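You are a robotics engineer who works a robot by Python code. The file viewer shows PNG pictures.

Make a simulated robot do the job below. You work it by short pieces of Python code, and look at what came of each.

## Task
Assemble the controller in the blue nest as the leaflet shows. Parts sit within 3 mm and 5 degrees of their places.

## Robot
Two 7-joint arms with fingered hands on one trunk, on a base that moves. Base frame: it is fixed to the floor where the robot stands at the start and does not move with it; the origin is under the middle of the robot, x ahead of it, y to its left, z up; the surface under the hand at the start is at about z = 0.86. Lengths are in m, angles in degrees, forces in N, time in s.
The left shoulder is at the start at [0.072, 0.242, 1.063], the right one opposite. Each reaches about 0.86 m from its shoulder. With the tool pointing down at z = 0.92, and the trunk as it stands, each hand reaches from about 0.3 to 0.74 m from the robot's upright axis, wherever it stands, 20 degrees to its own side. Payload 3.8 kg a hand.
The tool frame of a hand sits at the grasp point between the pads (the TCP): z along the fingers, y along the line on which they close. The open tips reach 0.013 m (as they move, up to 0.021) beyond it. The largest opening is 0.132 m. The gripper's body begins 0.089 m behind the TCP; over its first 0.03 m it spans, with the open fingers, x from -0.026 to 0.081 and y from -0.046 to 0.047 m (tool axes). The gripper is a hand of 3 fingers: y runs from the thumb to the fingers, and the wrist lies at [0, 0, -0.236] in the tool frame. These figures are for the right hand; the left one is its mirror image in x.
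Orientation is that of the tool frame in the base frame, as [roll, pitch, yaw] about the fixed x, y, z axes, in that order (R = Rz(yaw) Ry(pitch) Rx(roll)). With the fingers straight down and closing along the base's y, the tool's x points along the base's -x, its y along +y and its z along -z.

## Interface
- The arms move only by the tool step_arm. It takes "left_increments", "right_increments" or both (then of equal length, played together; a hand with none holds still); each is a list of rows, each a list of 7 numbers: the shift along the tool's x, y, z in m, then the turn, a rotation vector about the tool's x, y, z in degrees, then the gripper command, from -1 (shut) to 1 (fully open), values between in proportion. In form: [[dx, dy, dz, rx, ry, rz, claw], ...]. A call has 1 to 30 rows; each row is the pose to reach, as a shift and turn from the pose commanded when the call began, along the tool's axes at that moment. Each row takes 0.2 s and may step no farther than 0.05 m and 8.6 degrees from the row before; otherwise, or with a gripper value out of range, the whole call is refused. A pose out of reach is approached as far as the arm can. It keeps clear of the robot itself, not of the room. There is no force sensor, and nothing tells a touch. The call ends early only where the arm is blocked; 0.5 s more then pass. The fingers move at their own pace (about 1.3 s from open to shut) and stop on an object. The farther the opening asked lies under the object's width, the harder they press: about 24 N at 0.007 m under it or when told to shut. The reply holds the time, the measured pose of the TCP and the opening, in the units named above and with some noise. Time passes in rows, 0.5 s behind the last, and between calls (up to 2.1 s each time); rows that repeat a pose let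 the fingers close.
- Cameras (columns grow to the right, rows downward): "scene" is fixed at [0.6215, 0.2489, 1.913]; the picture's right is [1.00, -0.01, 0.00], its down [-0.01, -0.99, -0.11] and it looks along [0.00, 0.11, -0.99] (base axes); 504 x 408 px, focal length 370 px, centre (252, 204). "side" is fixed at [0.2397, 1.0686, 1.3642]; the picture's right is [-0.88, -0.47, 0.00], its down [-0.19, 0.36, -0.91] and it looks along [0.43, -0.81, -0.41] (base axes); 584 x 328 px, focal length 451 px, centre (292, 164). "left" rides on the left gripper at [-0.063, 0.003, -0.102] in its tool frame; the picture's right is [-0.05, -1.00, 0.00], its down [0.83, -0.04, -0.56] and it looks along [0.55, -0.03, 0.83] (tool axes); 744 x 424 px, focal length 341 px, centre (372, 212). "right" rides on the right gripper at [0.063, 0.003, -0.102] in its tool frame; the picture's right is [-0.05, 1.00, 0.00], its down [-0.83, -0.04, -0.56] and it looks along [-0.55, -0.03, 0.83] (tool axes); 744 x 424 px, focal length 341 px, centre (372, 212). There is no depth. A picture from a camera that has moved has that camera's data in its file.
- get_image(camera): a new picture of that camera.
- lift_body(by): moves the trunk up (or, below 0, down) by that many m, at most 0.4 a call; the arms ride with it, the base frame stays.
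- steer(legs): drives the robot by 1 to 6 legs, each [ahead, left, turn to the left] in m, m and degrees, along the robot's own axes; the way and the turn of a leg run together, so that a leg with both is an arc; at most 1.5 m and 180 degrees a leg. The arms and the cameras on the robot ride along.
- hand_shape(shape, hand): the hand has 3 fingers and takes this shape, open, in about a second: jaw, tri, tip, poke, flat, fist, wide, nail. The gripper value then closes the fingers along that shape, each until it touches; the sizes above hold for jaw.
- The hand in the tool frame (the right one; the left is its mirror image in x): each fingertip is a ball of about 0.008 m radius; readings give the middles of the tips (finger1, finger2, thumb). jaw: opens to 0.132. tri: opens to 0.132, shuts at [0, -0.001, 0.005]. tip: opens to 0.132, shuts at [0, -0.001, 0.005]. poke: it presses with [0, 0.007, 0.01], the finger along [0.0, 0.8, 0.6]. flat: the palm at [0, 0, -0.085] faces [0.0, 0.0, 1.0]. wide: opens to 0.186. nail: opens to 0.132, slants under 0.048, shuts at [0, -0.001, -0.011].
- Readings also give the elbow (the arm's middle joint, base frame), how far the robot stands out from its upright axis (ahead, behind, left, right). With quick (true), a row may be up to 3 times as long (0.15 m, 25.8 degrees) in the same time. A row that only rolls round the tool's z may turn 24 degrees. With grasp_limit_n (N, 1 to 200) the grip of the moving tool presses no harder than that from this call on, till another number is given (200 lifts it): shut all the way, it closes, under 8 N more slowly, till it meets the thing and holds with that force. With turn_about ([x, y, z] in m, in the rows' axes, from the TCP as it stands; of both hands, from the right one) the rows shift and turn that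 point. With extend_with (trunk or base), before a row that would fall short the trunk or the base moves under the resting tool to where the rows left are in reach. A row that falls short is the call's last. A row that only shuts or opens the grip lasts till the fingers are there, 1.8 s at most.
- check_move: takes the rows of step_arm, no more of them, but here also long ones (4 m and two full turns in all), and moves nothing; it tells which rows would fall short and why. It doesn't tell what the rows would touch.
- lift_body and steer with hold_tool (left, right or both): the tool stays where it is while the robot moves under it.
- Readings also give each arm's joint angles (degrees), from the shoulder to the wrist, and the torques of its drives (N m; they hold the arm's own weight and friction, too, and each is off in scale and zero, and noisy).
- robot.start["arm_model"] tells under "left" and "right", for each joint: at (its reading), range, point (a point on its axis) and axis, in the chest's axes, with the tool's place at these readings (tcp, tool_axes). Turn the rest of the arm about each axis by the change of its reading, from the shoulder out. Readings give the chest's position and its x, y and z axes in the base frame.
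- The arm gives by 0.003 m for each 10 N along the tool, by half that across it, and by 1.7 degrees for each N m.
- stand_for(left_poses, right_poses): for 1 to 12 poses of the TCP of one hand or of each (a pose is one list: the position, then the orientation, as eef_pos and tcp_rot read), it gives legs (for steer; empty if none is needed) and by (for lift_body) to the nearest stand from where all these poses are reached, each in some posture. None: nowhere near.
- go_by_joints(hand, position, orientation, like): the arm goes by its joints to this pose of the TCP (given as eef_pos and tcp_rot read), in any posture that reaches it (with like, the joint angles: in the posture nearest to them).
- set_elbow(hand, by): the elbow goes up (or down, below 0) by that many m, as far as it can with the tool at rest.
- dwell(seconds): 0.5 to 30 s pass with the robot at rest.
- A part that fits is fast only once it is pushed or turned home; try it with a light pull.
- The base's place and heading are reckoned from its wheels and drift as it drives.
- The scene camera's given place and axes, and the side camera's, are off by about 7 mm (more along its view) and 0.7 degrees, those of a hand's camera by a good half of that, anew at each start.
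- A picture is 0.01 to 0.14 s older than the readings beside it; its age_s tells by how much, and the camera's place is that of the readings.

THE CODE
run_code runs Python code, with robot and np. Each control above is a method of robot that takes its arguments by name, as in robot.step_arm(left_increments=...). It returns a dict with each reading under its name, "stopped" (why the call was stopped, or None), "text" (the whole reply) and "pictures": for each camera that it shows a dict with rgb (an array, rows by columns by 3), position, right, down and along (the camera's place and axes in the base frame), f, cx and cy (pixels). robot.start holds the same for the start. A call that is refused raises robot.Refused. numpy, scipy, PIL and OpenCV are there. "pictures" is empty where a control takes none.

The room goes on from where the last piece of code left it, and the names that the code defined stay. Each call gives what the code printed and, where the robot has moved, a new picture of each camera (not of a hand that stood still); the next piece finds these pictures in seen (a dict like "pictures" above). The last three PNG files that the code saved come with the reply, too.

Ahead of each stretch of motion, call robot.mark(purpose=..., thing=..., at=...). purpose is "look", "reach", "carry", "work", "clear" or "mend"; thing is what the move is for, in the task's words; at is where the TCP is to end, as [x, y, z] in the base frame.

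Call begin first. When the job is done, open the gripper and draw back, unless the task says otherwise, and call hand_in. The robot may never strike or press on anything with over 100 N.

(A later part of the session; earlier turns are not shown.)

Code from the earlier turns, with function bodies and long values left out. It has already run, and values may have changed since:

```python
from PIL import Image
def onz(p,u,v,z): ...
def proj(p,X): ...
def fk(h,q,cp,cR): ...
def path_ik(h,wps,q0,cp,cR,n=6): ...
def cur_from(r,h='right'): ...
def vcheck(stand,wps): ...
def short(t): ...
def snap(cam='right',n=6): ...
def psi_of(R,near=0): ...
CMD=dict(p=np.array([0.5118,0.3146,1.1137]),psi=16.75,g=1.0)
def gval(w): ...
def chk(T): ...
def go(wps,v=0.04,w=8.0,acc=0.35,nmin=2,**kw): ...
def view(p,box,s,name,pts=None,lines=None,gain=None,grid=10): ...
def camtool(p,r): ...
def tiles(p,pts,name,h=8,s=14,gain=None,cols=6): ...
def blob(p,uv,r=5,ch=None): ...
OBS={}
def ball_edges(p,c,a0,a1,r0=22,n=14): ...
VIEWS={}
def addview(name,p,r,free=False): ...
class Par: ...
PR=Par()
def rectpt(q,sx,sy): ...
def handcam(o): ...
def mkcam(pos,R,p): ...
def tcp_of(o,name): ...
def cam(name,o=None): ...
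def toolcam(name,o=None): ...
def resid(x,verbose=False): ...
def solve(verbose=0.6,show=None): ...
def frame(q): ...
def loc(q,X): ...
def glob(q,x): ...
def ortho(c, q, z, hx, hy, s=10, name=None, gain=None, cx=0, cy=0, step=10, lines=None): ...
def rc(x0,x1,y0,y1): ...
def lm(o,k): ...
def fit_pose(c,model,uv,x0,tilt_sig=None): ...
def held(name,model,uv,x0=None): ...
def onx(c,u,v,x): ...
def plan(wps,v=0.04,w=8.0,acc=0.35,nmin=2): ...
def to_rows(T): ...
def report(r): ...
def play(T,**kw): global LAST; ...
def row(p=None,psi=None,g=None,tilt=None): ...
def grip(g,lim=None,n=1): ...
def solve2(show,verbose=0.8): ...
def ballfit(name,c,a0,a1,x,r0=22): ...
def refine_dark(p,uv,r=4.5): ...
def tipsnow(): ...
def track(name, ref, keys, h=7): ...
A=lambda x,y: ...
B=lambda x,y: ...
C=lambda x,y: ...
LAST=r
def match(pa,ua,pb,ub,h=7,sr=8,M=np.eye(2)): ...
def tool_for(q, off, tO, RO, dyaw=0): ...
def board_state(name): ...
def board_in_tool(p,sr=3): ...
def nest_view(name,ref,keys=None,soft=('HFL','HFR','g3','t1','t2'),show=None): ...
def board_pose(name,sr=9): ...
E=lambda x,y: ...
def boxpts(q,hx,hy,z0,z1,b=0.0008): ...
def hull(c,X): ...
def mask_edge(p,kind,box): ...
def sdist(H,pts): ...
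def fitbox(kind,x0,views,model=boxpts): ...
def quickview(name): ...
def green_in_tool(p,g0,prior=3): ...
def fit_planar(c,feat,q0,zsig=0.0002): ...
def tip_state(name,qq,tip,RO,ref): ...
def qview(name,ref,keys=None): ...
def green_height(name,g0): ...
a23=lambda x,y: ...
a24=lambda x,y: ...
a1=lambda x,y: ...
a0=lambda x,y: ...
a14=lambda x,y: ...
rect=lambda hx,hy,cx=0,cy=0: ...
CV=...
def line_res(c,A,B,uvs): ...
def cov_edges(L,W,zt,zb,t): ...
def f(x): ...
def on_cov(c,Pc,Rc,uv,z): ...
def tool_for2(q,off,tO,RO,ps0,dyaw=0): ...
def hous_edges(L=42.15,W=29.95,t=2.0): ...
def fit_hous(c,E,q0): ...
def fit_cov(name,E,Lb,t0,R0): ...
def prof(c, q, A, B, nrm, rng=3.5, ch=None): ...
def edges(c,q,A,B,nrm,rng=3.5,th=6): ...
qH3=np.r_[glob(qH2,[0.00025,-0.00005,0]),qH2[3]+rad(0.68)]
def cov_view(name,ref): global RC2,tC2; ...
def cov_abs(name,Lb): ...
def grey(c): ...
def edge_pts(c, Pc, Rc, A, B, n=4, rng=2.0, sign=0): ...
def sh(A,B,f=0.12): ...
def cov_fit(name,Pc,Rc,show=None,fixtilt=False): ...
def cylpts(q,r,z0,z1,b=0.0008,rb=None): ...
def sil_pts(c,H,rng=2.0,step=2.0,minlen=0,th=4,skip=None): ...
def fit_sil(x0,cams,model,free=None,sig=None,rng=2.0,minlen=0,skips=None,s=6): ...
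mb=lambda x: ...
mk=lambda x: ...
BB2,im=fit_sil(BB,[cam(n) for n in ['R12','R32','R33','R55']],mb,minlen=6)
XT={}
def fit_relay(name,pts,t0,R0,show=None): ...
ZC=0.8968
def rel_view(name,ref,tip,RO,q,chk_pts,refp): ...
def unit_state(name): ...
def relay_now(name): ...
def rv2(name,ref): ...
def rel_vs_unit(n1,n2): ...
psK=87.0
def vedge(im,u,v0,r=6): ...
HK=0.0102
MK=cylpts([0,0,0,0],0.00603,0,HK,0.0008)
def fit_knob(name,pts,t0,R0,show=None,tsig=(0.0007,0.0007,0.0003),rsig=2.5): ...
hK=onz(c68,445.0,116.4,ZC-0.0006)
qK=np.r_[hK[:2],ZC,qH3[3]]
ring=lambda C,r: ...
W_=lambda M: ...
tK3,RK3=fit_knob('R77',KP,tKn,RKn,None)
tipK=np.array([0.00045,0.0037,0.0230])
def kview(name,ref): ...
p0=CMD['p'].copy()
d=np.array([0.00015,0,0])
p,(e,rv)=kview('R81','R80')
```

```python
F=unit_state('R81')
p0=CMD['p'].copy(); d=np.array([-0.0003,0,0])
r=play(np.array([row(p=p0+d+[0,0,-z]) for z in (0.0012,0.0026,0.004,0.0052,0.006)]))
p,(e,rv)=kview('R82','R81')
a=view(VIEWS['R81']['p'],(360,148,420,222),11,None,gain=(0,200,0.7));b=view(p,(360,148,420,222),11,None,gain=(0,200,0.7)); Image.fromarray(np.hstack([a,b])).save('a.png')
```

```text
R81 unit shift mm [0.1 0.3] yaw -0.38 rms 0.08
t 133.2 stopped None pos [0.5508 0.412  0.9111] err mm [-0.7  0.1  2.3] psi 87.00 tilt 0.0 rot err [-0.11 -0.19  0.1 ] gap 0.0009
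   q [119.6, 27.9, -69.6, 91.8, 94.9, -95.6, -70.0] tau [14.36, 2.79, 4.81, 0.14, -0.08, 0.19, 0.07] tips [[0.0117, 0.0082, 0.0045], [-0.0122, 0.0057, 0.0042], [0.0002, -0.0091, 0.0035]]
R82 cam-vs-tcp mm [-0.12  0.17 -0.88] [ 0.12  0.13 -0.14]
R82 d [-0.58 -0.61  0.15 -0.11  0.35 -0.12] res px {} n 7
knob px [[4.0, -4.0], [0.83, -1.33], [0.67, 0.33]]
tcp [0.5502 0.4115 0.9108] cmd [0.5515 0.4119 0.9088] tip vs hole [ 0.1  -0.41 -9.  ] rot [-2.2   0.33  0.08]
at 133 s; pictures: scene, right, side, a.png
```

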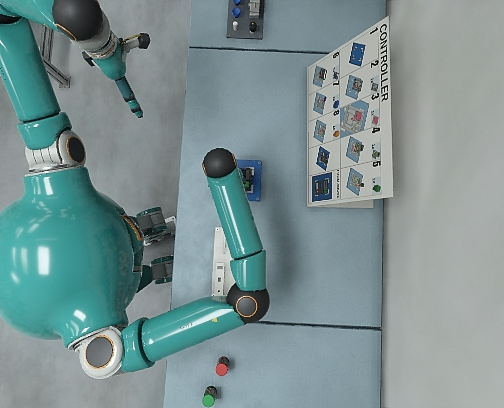

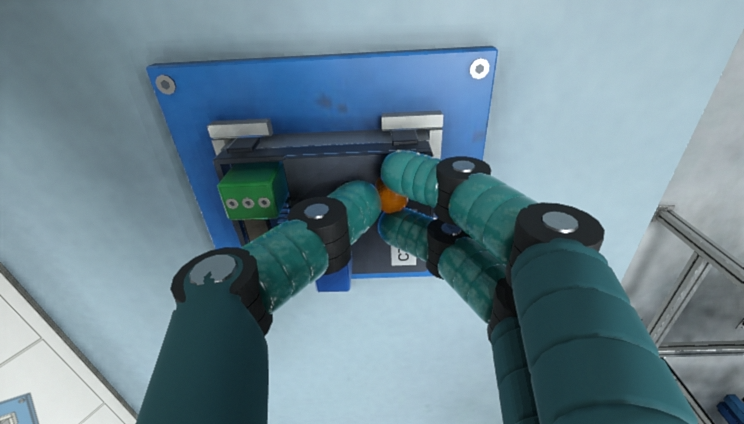

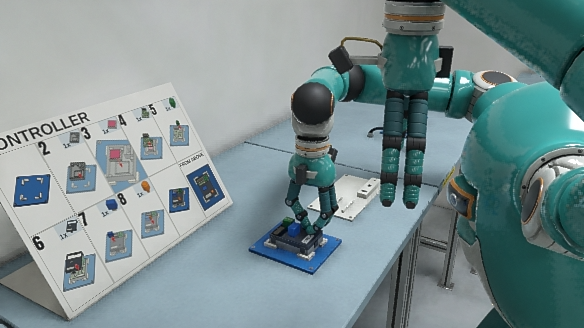

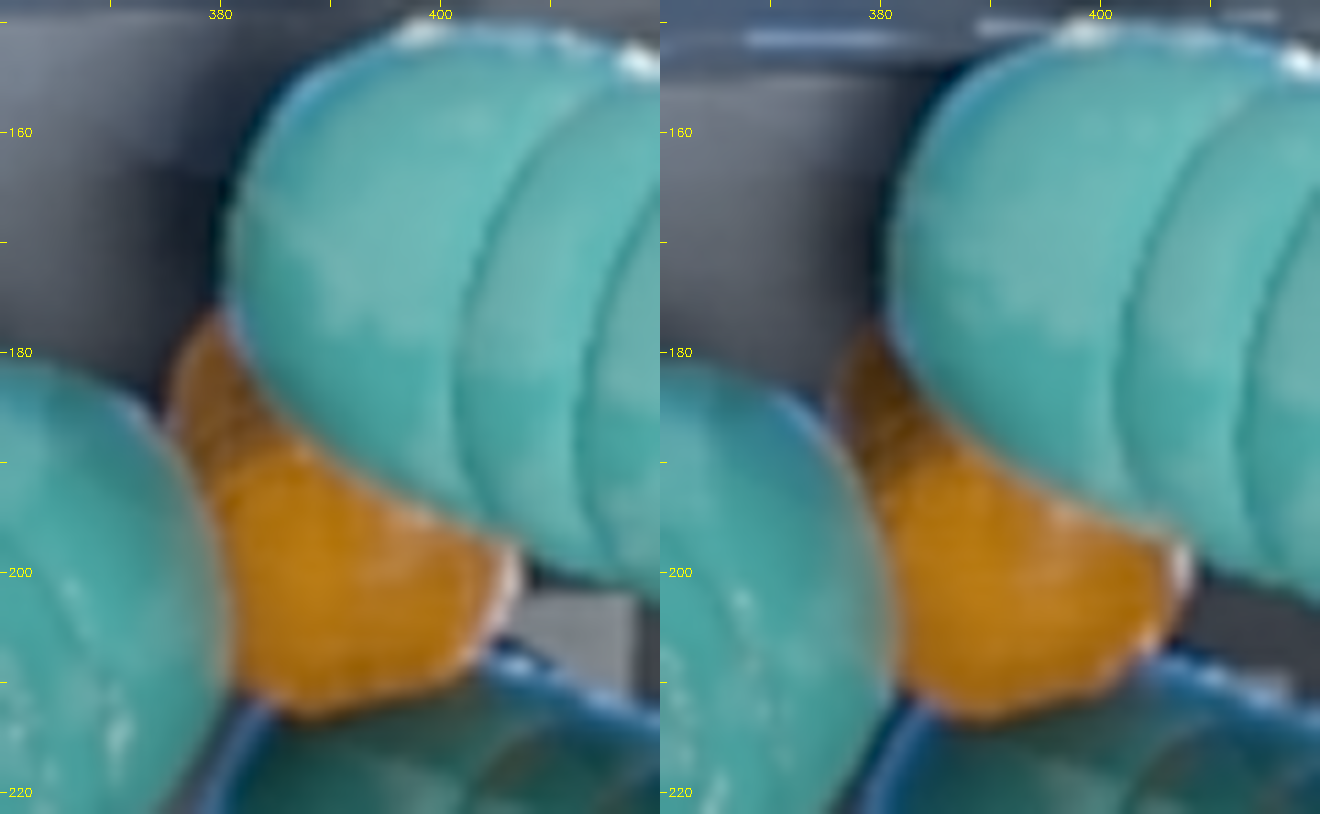

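```python
p0=CMD['p'].copy()
r=play(np.array([row(p=p0+[0,0,-z]) for z in (0.0013,0.0025)]))
p,(e,rv)=kview('R83','R82')
a=view(VIEWS['R82']['p'],(360,148,420,222),11,None,gain=(0,200,0.7));b=view(p,(360,148,420,222),11,None,gain=(0,200,0.7)); Image.fromarray(np.hstack([a,b])).save('a.png')
```

```text
t 133.8 stopped None pos [0.5507 0.4117 0.9089] err mm [-0.8 -0.2  2.6] psi 87.00 tilt 0.0 rot err [-0.01 -0.2   0.1 ] gap 0.001
   q [119.5, 27.9, -69.7, 91.8, 94.8, -95.5, -69.9] tau [12.51, 2.15, 3.61, 0.36, 0.02, 0.31, 0.03] tips [[0.0117, 0.0082, 0.0045], [-0.0122, 0.0057, 0.0042], [0.0002, -0.0091, 0.0035]]
R83 cam-vs-tcp mm [0.07 0.89 0.63] [ 0.03  0.13 -0.13]
R83 d [-0.58 -0.65  0.88 -0.16  0.67 -0.59] res px {} n 7
knob px [[4.0, -4.0], [0.83, -0.33], [4.0, 1.17]]
tcp [0.5502 0.4115 0.9101] cmd [0.5515 0.4119 0.9063] tip vs hole [ 0.1  -0.38 -9.71] rot [-2.15  0.34  0.05]
at 134 s; pictures: scene, side, a.png
```

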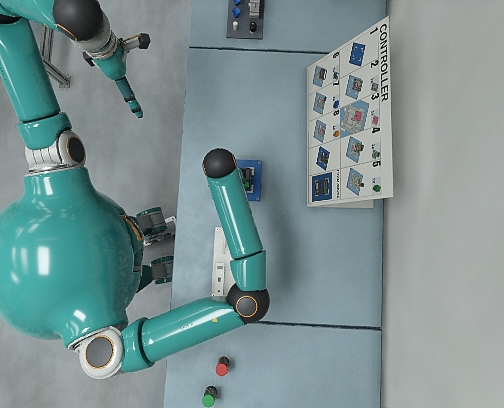

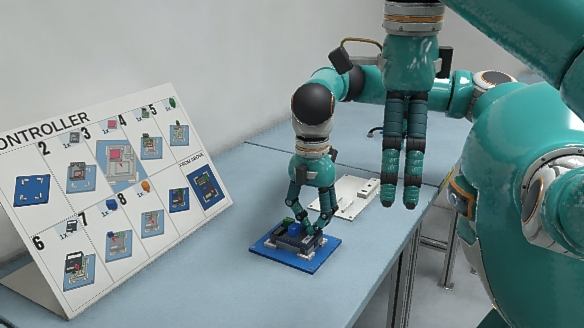

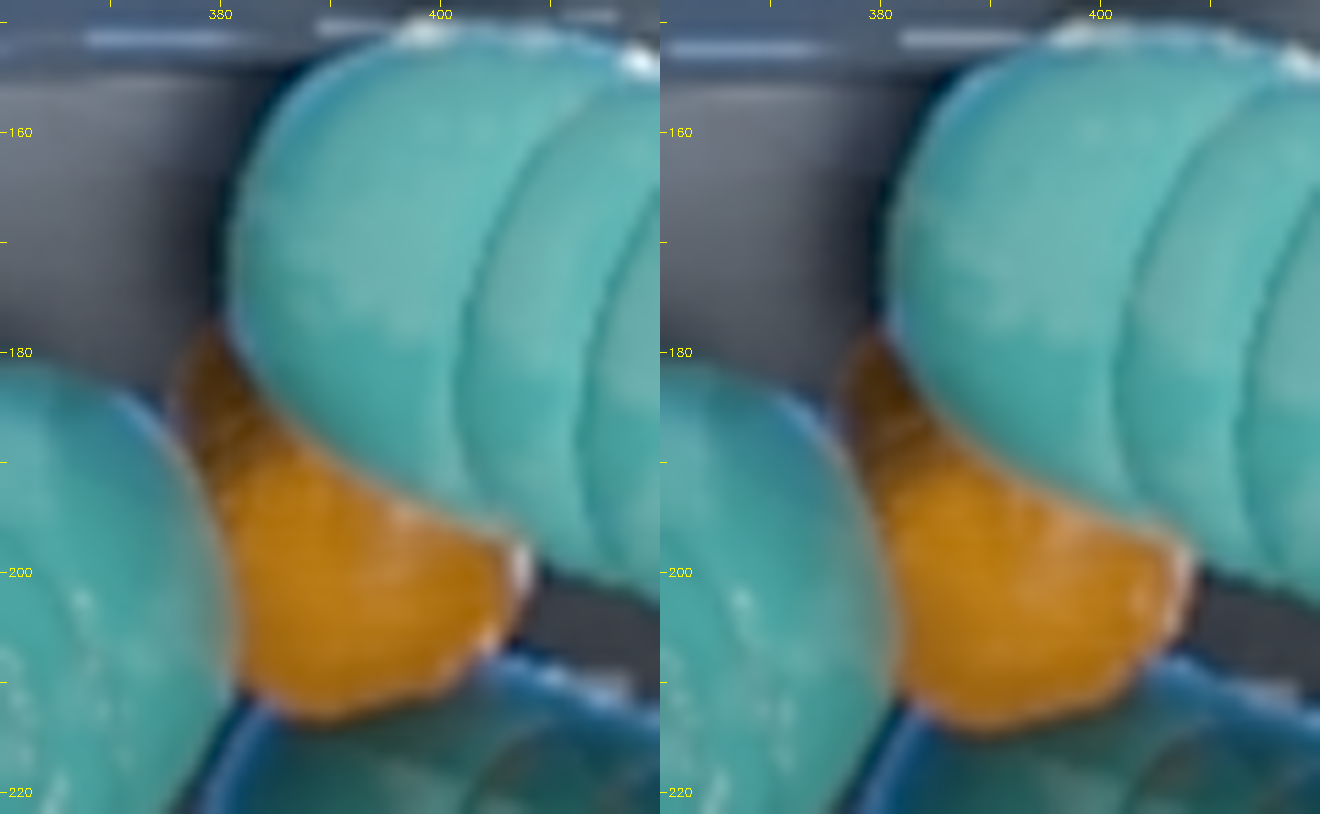

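```python
p0=CMD['p'].copy()
r=play(np.array([row(p=p0+[0,0,-z]) for z in (0.0012,0.0022)]))
p,(e,rv)=kview('R84','R83')
def knob_top(name):
    # far rim of the knob's top, by colour, along three columns
    im=VIEWS[name]['p']['f32']; f=(im[...,0]-im[...,2])/(im.sum(2)+30); out=[]
    for u in (387,390,393,396,399):
        col=f[203:220,u-1:u+2].mean(1); th=(col[:3].mean()+col[-3:].mean())/2; j=np.where(col<th)[0][0]
        out.append(203.5+j-1+(col[j-1]-th)/(col[j-1]-col[j]))
    c=cam(name); X=onz(c,393,np.mean(out),ZC+HK); return np.round(out,2),np.round((X-hK)*1000,2)
for n in ('R78','R81','R82','R83','R84'): print(n,knob_top(n),tcp_of(PR.v,n)[0])
a=view(VIEWS['R83']['p'],(360,148,420,222),11,None,gain=(0,200,0.7));b=view(p,(360,148,420,222),11,None,gain=(0,200,0.7)); Image.fromarray(np.hstack([a,b])).save('a.png')
```

```text
t 134.3 stopped None pos [0.5508 0.4118 0.9084] err mm [-0.7 -0.1  4.3] psi 87.00 tilt 0.0 rot err [-0.01 -0.2   0.1 ] gap 0.0011
   q [119.4, 27.9, -69.7, 91.8, 94.7, -95.4, -69.9] tau [11.52, 1.63, 3.01, 0.4, 0.14, 0.41, 0.06] tips [[0.0117, 0.0082, 0.0045], [-0.0122, 0.0057, 0.0042], [-0.0001, -0.0082, 0.0024]]
R84 cam-vs-tcp mm [0.12 0.86 0.68] [ 0.07  0.1  -0.13]
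R84 d [-0.49 -0.67  0.85 -0.2   0.73 -0.29] res px {} n 7
knob px [[4.0, -4.0], [1.67, 0.0], [3.33, 1.67]]
tcp [0.5504 0.4116 0.9096] cmd [0.5515 0.4119 0.9041] tip vs hole [  0.31  -0.3  -10.22] rot [-2.13  0.33  0.07]
R78 (array([213.81, 213.78, 212.98, 212.15, 211.43]), array([ 0.3 , 14.32, 10.8 ])) [0.5502 0.4116 0.9242]
R81 (array([213.82, 213.64, 212.76, 211.92, 211.27]), array([ 0.93,  9.21, 10.8 ])) [0.5508 0.4118 0.9162]
R82 (array([213.7 , 214.  , 213.29, 212.17, 211.22]), array([ 0.28,  5.41, 10.8 ])) [0.5502 0.4115 0.9108]
R83 (array([214.52, 214.83, 214.23, 213.38, 212.63]), array([ 0.32,  5.42, 10.8 ])) [0.5502 0.4115 0.9101]
R84 (array([214.51, 215.15, 215.03, 214.54, 213.71]), array([ 0.55,  5.45, 10.8 ])) [0.5504 0.4116 0.9096]
at 134 s; pictures: scene, side, a.png
```

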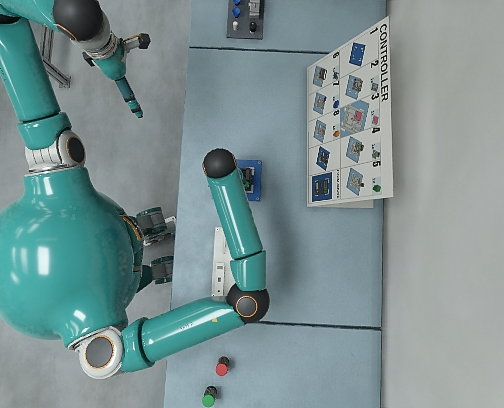

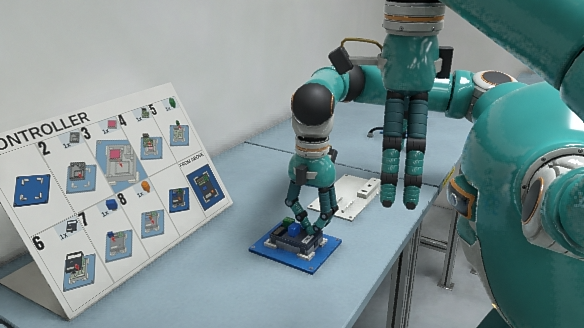

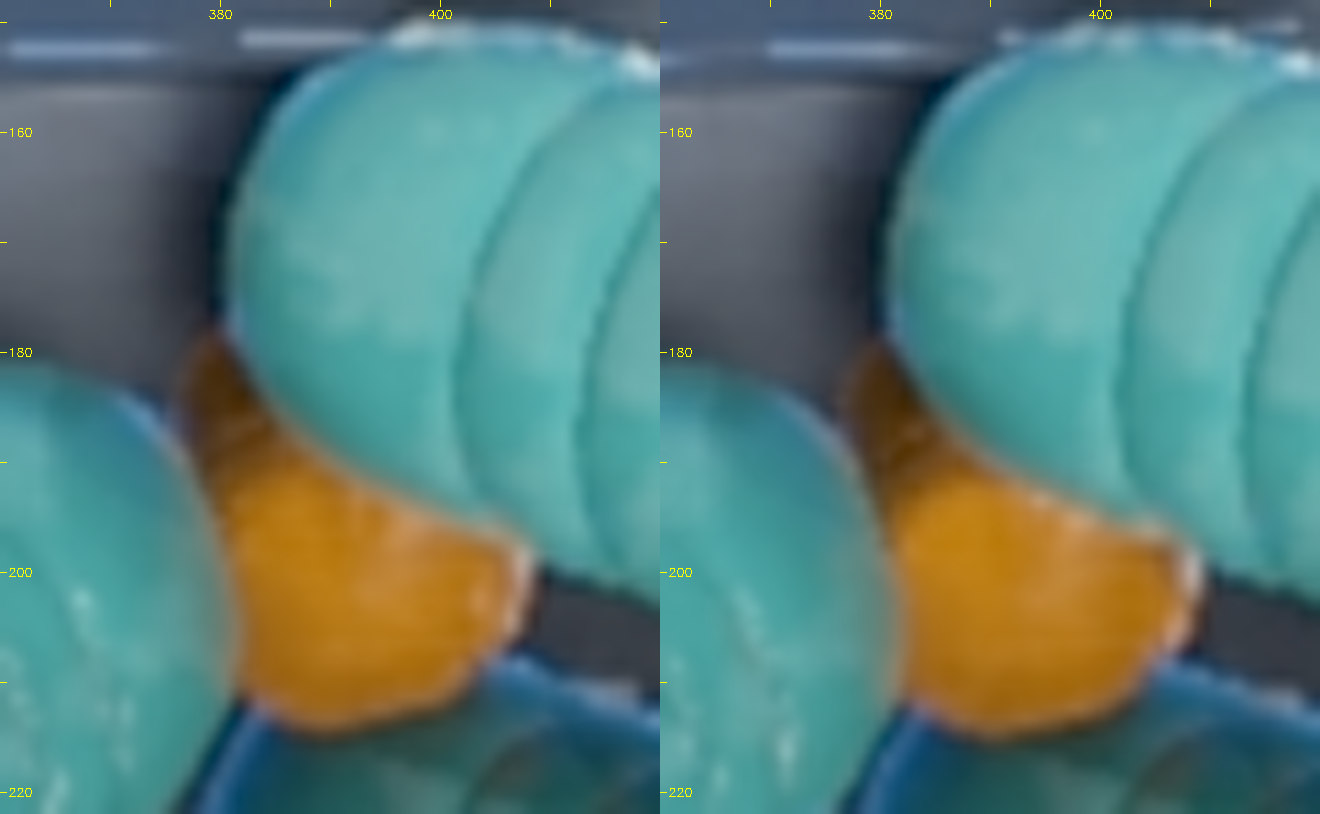

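```python
pdA=snap('side',8)
p0=CMD['p'].copy()
r=play(np.array([row(p=np.r_[p0[:2],z]) for z in (0.9075,0.9103,0.9118,0.9126)]))
p=snap('right',6); addview('R85',p,LAST); ob=track('R85','R84',list(OBS['R84'])); OBS['R85']={k:v for k,v in ob.items() if not k.startswith('c_')}; P85,_=quickview('R85'); print(P85)
print({k:np.round(np.array(ob[k])-OBS['R84'][k],2).tolist() for k in ob}); print(knob_top('R85'))
pdB=snap('side',8)
a=view(pdA,(258,215,332,265),9,None,gain=(0,200,0.7)); b=view(pdB,(258,215,332,265),9,None,gain=(0,200,0.7)); Image.fromarray(np.hstack([a,b])).save('b.png')
a=view(VIEWS['R84']['p'],(200,105,460,225),5,None,gain=(0,200,0.7)); b=view(p,(200,105,460,225),5,None,gain=(0,200,0.7)); Image.fromarray(np.vstack([a,b])).save('a.png')
```

```text
t 135.5 stopped None pos [0.5527 0.4116 0.912 ] err mm [ 1.2 -0.3 -0.6] psi 87.00 tilt 0.0 rot err [-0.11 -0.19  0.1 ] gap 0.0008
   q [119.7, 27.9, -69.3, 91.6, 95.0, -95.9, -70.0] tau [16.81, 3.67, 6.39, -0.34, 0.19, 0.07, 0.01] tips [[0.0117, 0.0082, 0.0045], [-0.0122, 0.0057, 0.0042], [-0.0004, -0.0085, 0.0052]]
R85 cam-vs-tcp mm [-2.63 -0.14 -0.03] [ 0.    0.29 -0.13]
R85 d [-0.58 -0.1   0.98 -0.31  0.12 -0.54] res px {} n 4
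[0.5508 0.4114 0.913 ]
{'g3': [4.64, -2.36], 'g4': [-0.32, -2.51], 'c_s3': [0.95, -3.54], 'n3': [5.48, -1.46], 'n4': [-1.51, -1.2], 'c_s1': [1.69, -4.03], 'c_s2': [1.31, -3.78]}
(array([212.93, 213.49, 212.81, 211.77, 210.92]), array([ 0.92,  6.56, 10.8 ]))
at 136 s; pictures: scene, right, side, b.png, a.png
```

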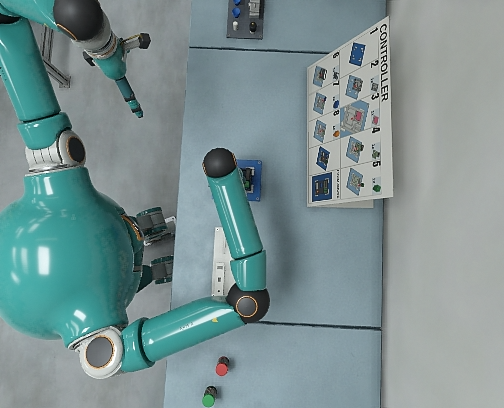

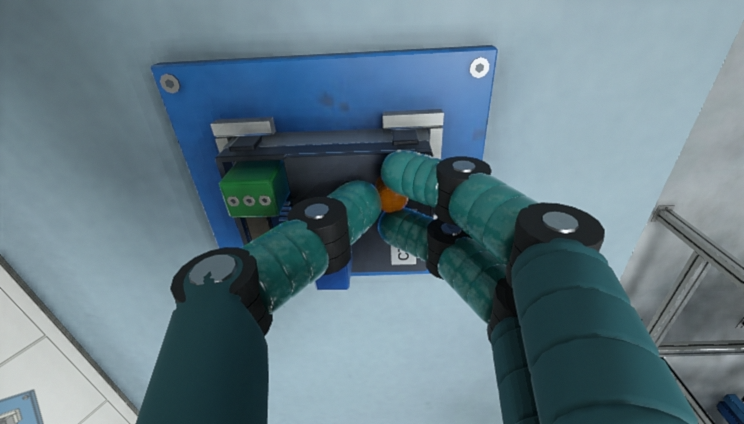

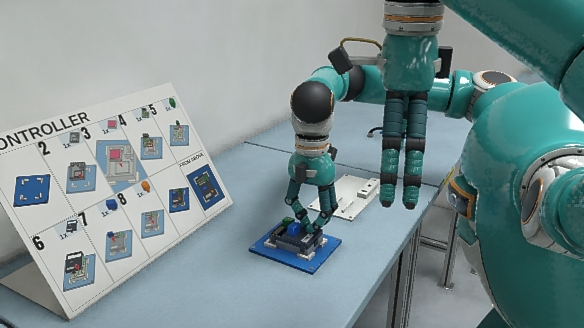

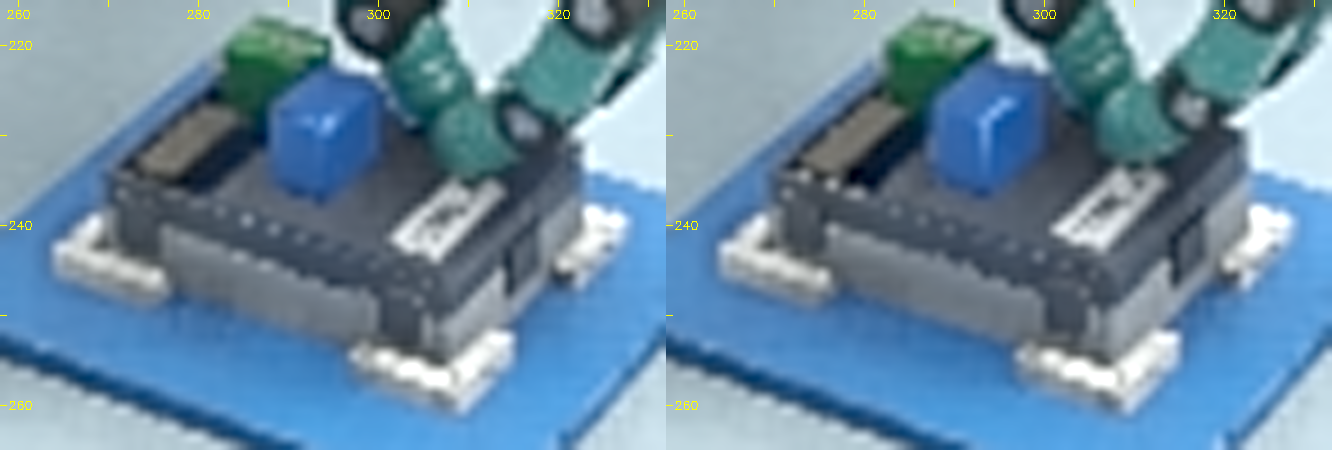

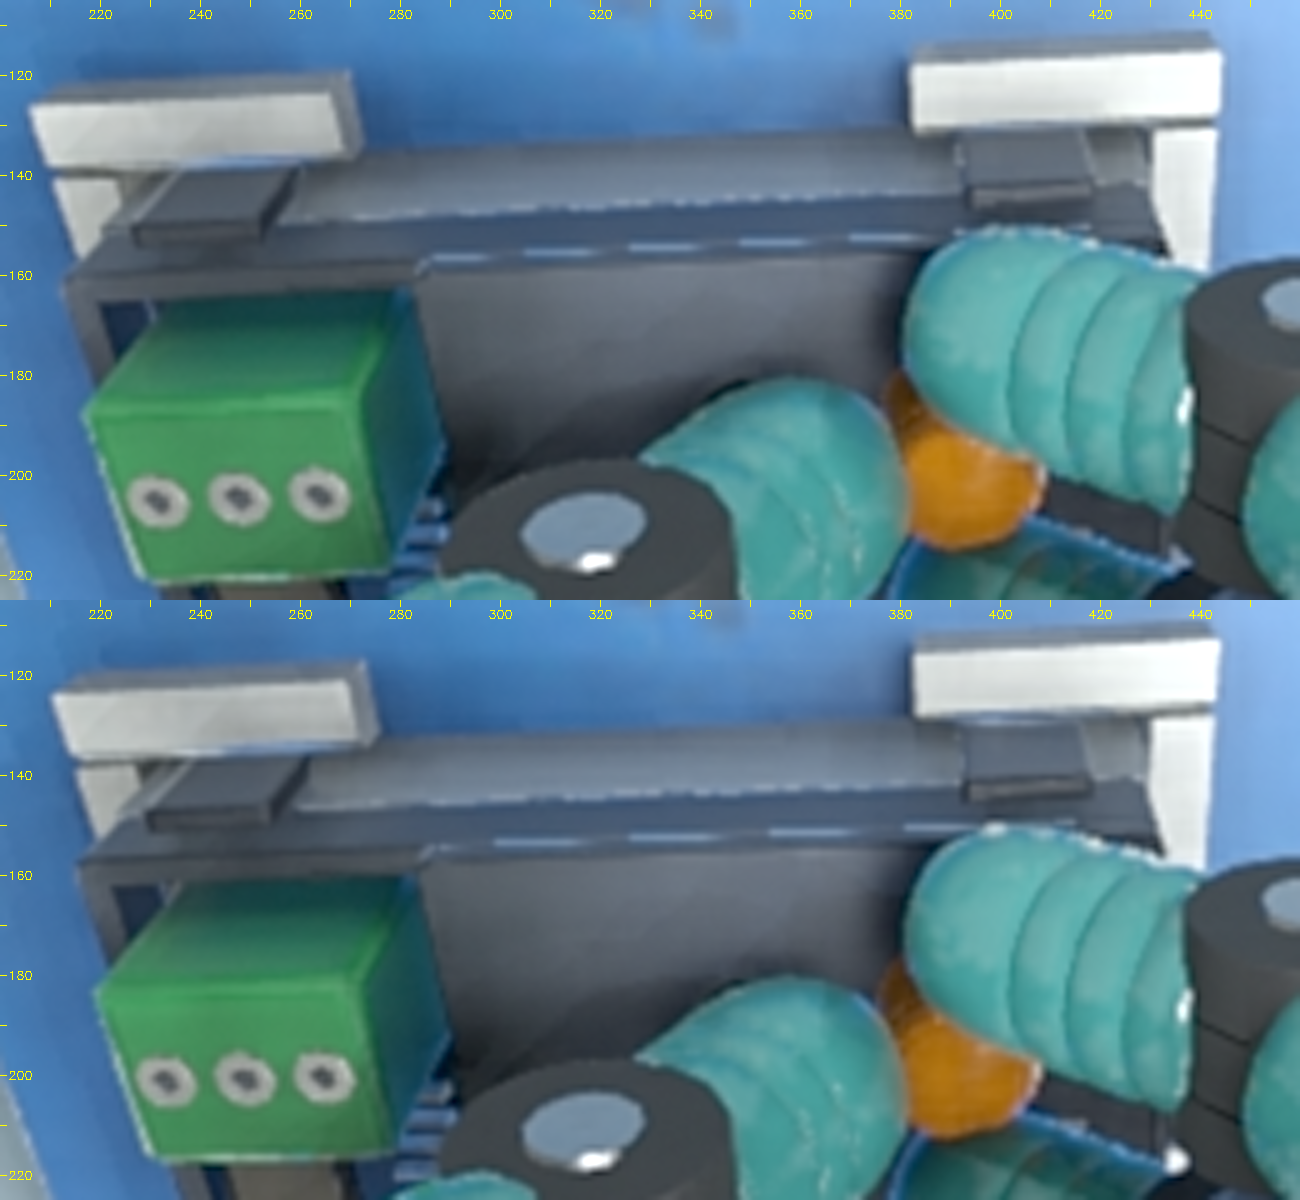

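```python
p0=CMD['p'].copy()
r=play(np.array([row(p=np.r_[p0[:2],z]) for z in (0.9112,0.9098,0.9092)]))
robot.mark(purpose='clear',thing='orange knob',at=[0.5515,0.4119,0.945])
r=play(np.array([row(g=gval(0.018))]),grasp_limit_n=200)
p=snap('right',6); addview('R86',p,LAST); OBS['R86']=track('R86','R84',list(OBS['R84'])); F=unit_state('R86')
c=cam('R86')
view(p,(340,140,440,240),9,'a.png',gain=(0,200,0.7),lines=[hull(c,MK+np.r_[F(qK)[:2],ZC])])
```

```text
t 136.4 stopped None pos [0.553  0.4108 0.91  ] err mm [ 1.5 -1.1  0.8] psi 87.00 tilt 0.0 rot err [-0.11 -0.19  0.1 ] gap 0.0007
   q [119.5, 27.9, -69.4, 91.8, 94.8, -95.7, -69.9] tau [14.92, 2.63, 5.16, -0.06, 0.06, 0.21, 0.06] tips [[0.0117, 0.0082, 0.0045], [-0.0122, 0.0057, 0.0042], [-0.0004, -0.0085, 0.0052]]
t 137.3 stopped None pos [0.553  0.4108 0.9096] err mm [ 1.5 -1.1  0.4] psi 87.00 tilt 0.0 rot err [-0.11 -0.09  0.1 ] gap 0.0181
   q [119.5, 27.8, -69.5, 91.8, 94.8, -95.7, -70.0] tau [16.1, 3.44, 5.73, -0.24, 0.09, 0.08, 0.0] tips [[0.0112, 0.0188, 0.0047], [-0.0121, 0.0167, 0.0049], [-0.0005, -0.0179, 0.0039]]
R86 cam-vs-tcp mm [-3.15  0.3   1.  ] [ 0.02  0.08 -0.1 ]
R86 unit shift mm [-0.06 -0.31] yaw 0.34 rms 0.17
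at 137 s; pictures: scene, right, side, a.png
```

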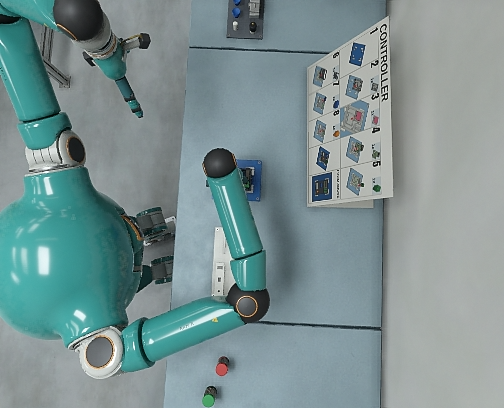

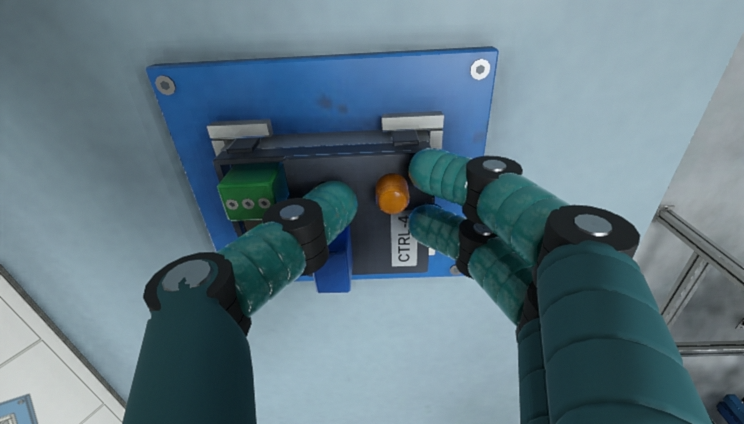

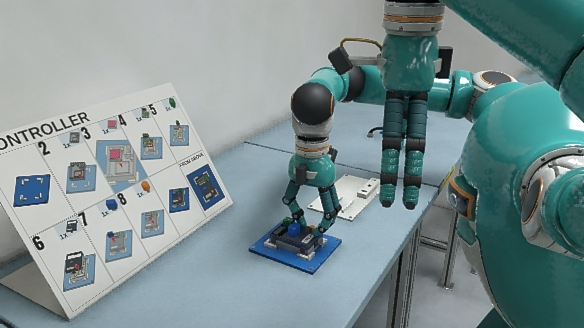

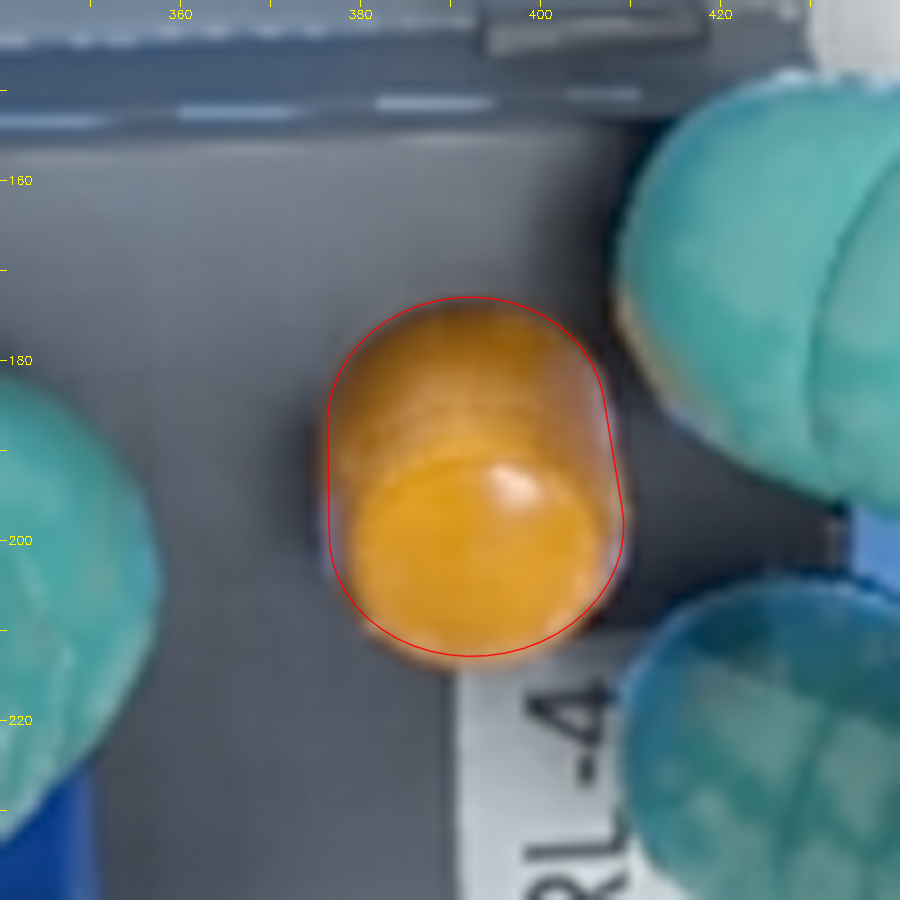

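```python
p0=CMD['p'].copy(); pe=np.array([0.545,0.315,1.02])
robot.mark(purpose='clear',thing='controller',at=pe.tolist())
r=go([(p0+[0,0,0.018],psK,CMD['g']),(p0+[0,-0.004,0.042],psK,gval(0.024)),(np.array([0.549,0.375,0.99]),psK,gval(0.075)),(pe,psK,1.0)],v=0.028,acc=0.3)
p=snap('right',8); addview('R87',p,LAST); c=cam('R87')
u=proj(c,glob(qH3,[0,0,0.005])); print(u)
view(p,(int(u[0])-90,int(u[1])-60,int(u[0])+90,int(u[1])+60),7,'a.png',gain=(0,220,0.8))
ps=snap('scene',10); a=view(ps,(205,150,270,208),12,None); b=view(ps,(303,165,345,207),16,None)
Image.fromarray(np.hstack([a,np.pad(b,((0,a.shape[0]-b.shape[0]),(0,0),(0,0)))])).save('b.png')
pd=snap('side',10); a=view(pd,(245,205,345,275),8,None,gain=(0,210,0.8)); b=view(pd,(160,148,235,218),8,None); Image.fromarray(np.hstack([a,b])).save('c.png')
```

```text
9 rows
t 139.6 stopped None pos [0.5467 0.3159 1.0198] err mm [ 1.7  0.9 -0.2] psi 87.00 tilt 0.0 rot err [-0.11 -0.19  0.1 ] gap 0.11
   q [126.3, 44.8, -62.2, 105.4, 109.4, -102.7, -67.7] tau [14.68, 2.45, 5.3, -1.71, 0.12, 0.03, 0.01] tips [[0.0128, 0.0668, 0.0059], [-0.0126, 0.0665, 0.0063], [-0.0002, -0.0673, 0.0051]]
R87 cam-vs-tcp mm [-1.26  0.04  1.78] [-0.    0.18 -0.18]
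[358.8817 235.9639]
at 140 s; pictures: scene, right, side, a.png, b.png, c.png
```

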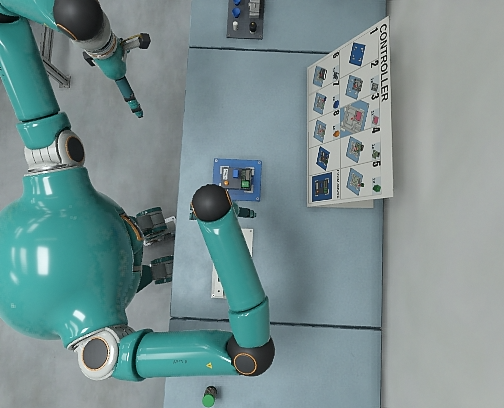

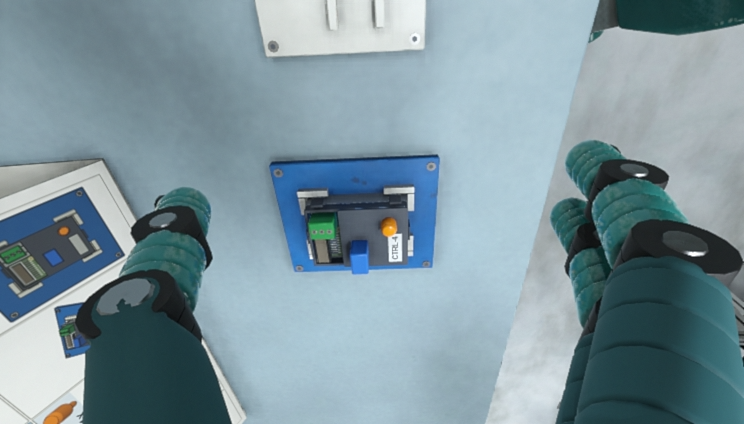

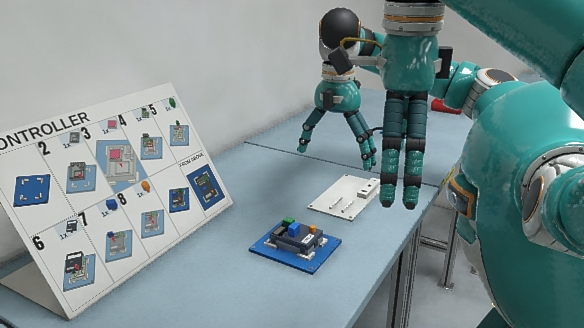

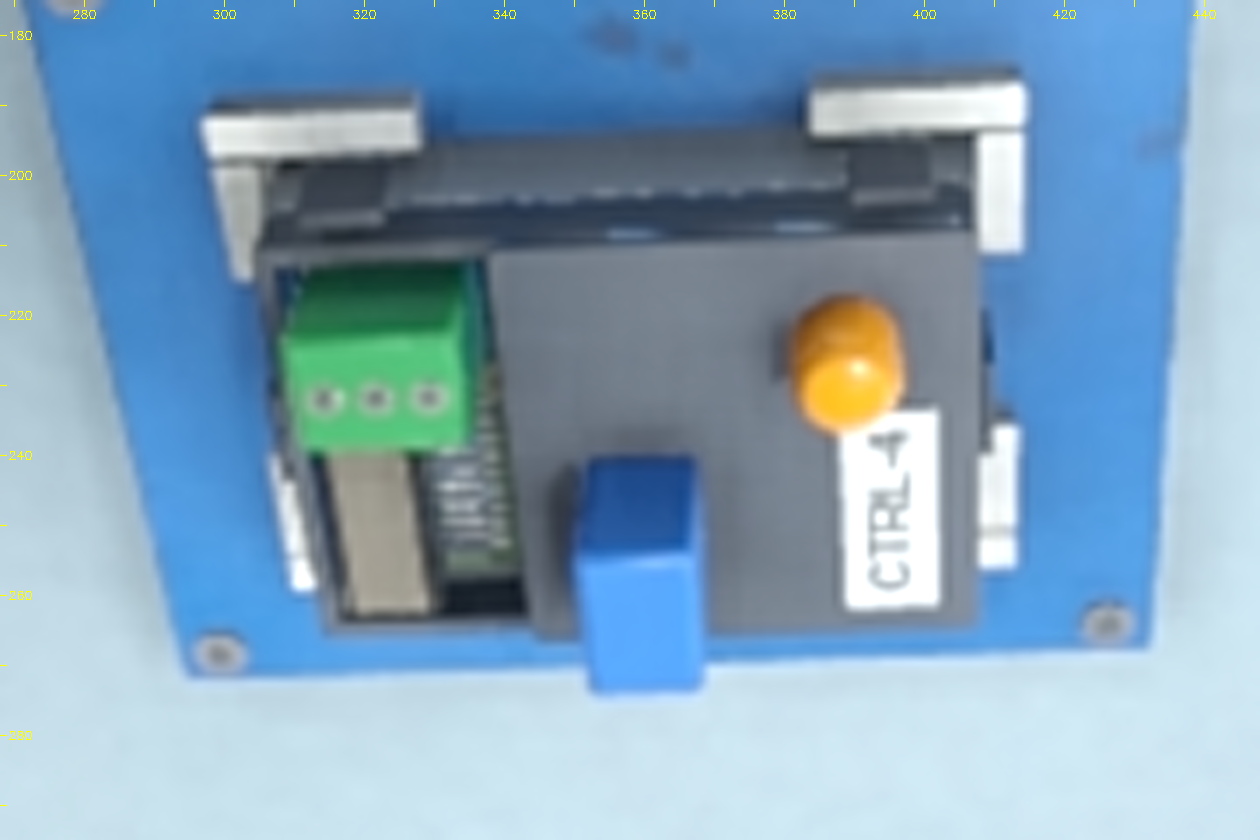

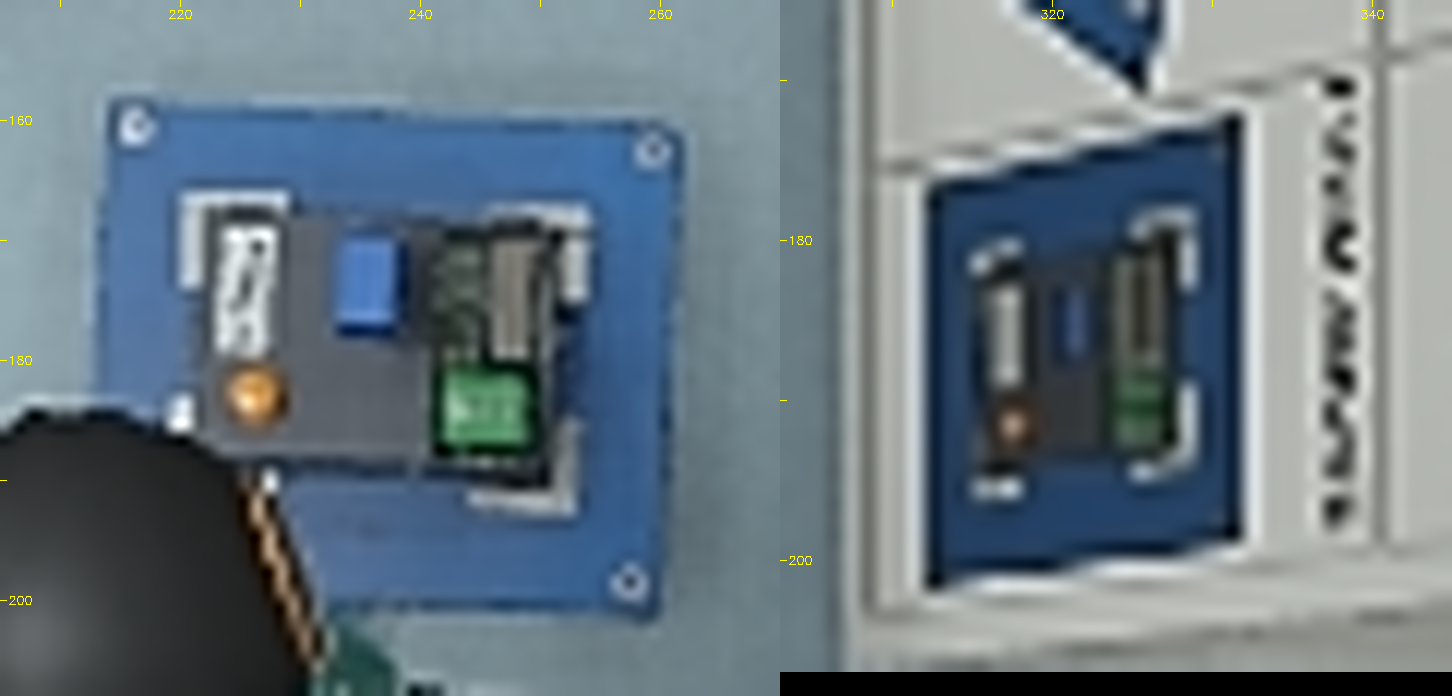

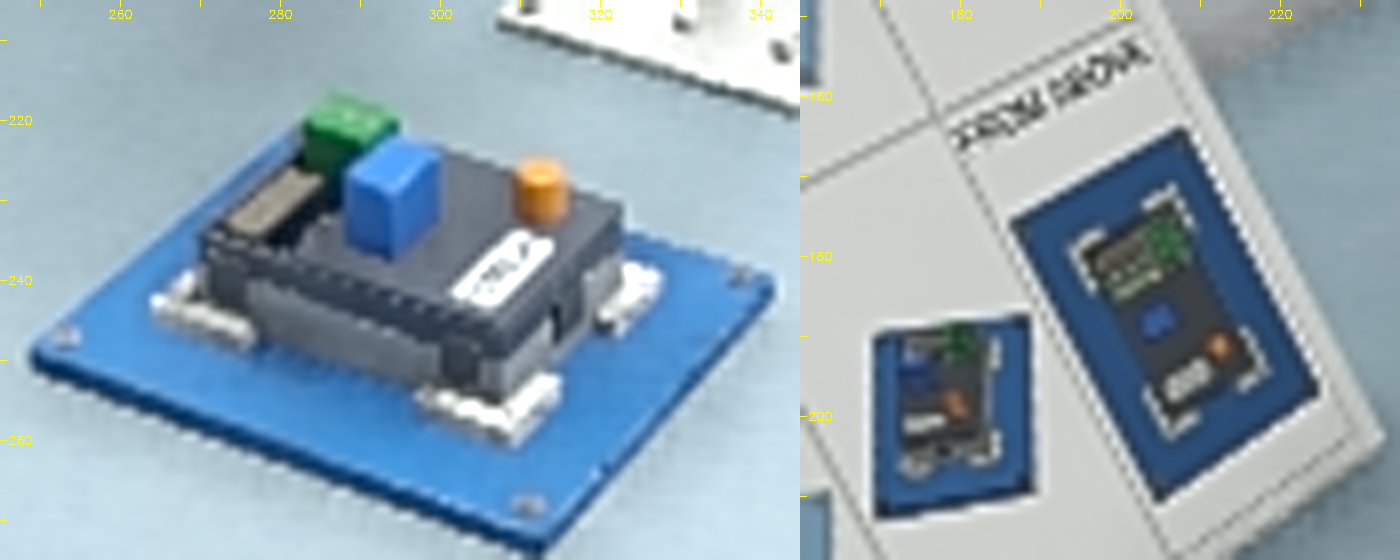

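```python
c=cam('R87')
OBS['R87']={k:refine_dark(p,proj(c,lm(PR.v,k)),2.2) for k in ['n1','n2','n3','n4']}
OBS['R87'].update({k:refine_dark(p,proj(c,lm(PR.v,k)),3.5) for k in ['t1','t2']})
quickview('R87'); c=cam('R87')
qN=PR.v['nest'][:4]
feat=[((388.7,261.9),'lFL'),((402.3,261.5),'lNL'),((402.1,233.5),'lNR')]
M54={k:loc(qH3,onz(cam('R54'),*CV['R54'][k],ZC))-[0.0007,0.0002,0] for k in ('lFL','lNL','lNR','lFR')}
pts=[(u,np.r_[M54[k][:2]*1000,(ZC-qH3[2])*1000]) for u,k in feat]
for k in ('s1','s2','s3'):
    u=refine_dark(p,proj(c,lm(PR.v,'c_'+k)),2); X=loc(qH3,onz(cam('R58'),*CV['R58'][k],XT[k][2]-0.0006))-[0.0007,0.0002,0]; pts.append((u,X*1000))
qF=fit_planar(c,pts,qH3)
print('unit vs nest mm',np.round(loc(qN,qF[:3])[:2]*1000,2),'yaw deg',np.round(np.degrees(qF[3]-qN[3]),2))
Rl=glob(qF,[-0.00148,0.00975,0]); Kn=glob(qF,[-0.0263,-0.016,0])
Ls=[hull(c,boxpts([Rl[0],Rl[1],ZC,qF[3]],BB2[3],BB2[4],0,BB2[6]-BB2[5])),hull(c,MK+[Kn[0],Kn[1],ZC]),
    proj(c,glob(qF,np.array([[42.15,-29.95,0],[-42.15,-29.95,0],[-42.15,-29.95,-15],[42.15,-29.95,-15],[42.15,-29.95,0]])/1000)),
    proj(c,glob(qF,np.array([[13,-29.95,11.4],[-42.15,-29.95,11.4],[-42.15,29.95,11.4],[13,29.95,11.4],[13,-29.95,11.4]])/1000))]
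view(p,(290,180,425,280),9,'a.png',gain=(0,220,0.8),lines=Ls)
view(p,(0,150,140,330),6,'b.png')
```

```text
R87 d [-0.54  0.29  0.02  0.55  0.86 -0.39] res px {} n 6
planar shift [  0.0307  -0.0756  -0.0203 -14.5245] res [ 0.4 -0.1 -0.1  0.   0.1  0.1 -0.1 -0.3 -0.   0.1 -0.1  0.1]
unit vs nest mm [-0.26 -0.03] yaw deg -0.22
at 140 s; pictures: a.png, b.png
```

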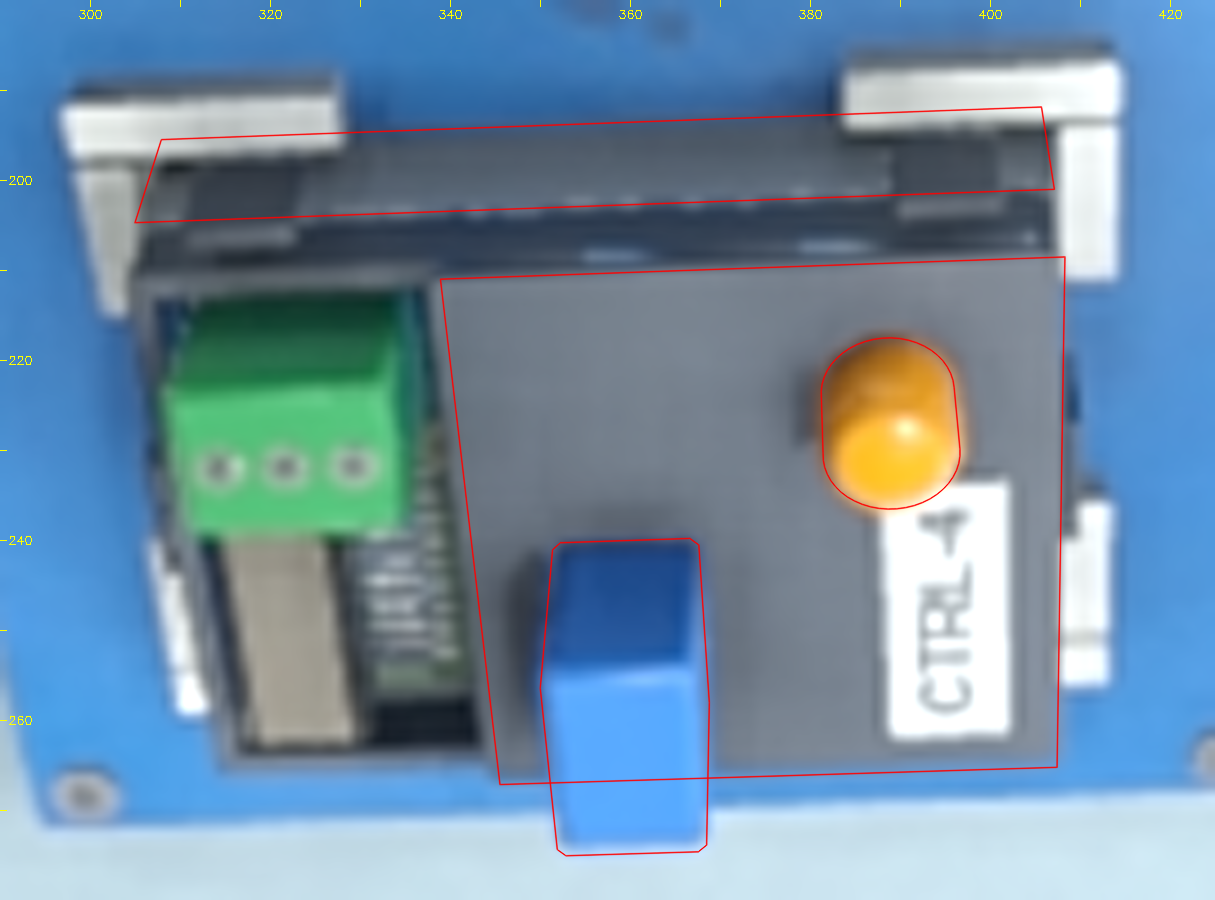

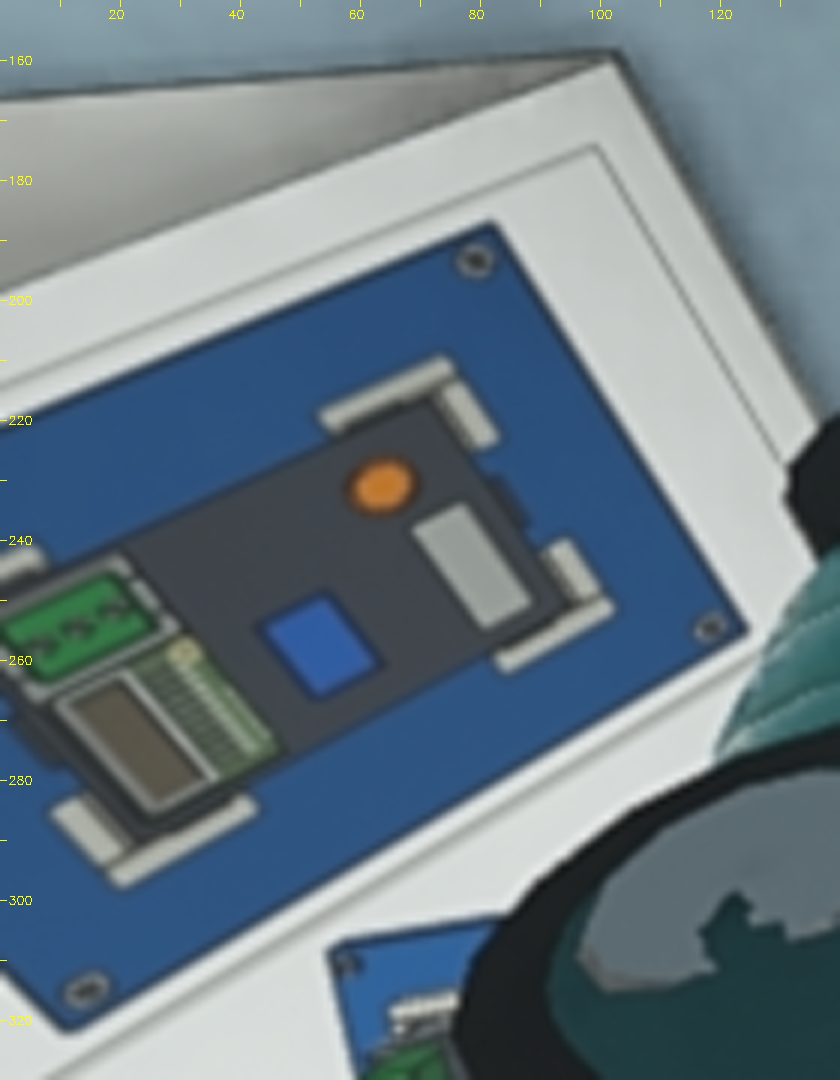

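Request:
hand_in()

```text
Handed in.
```

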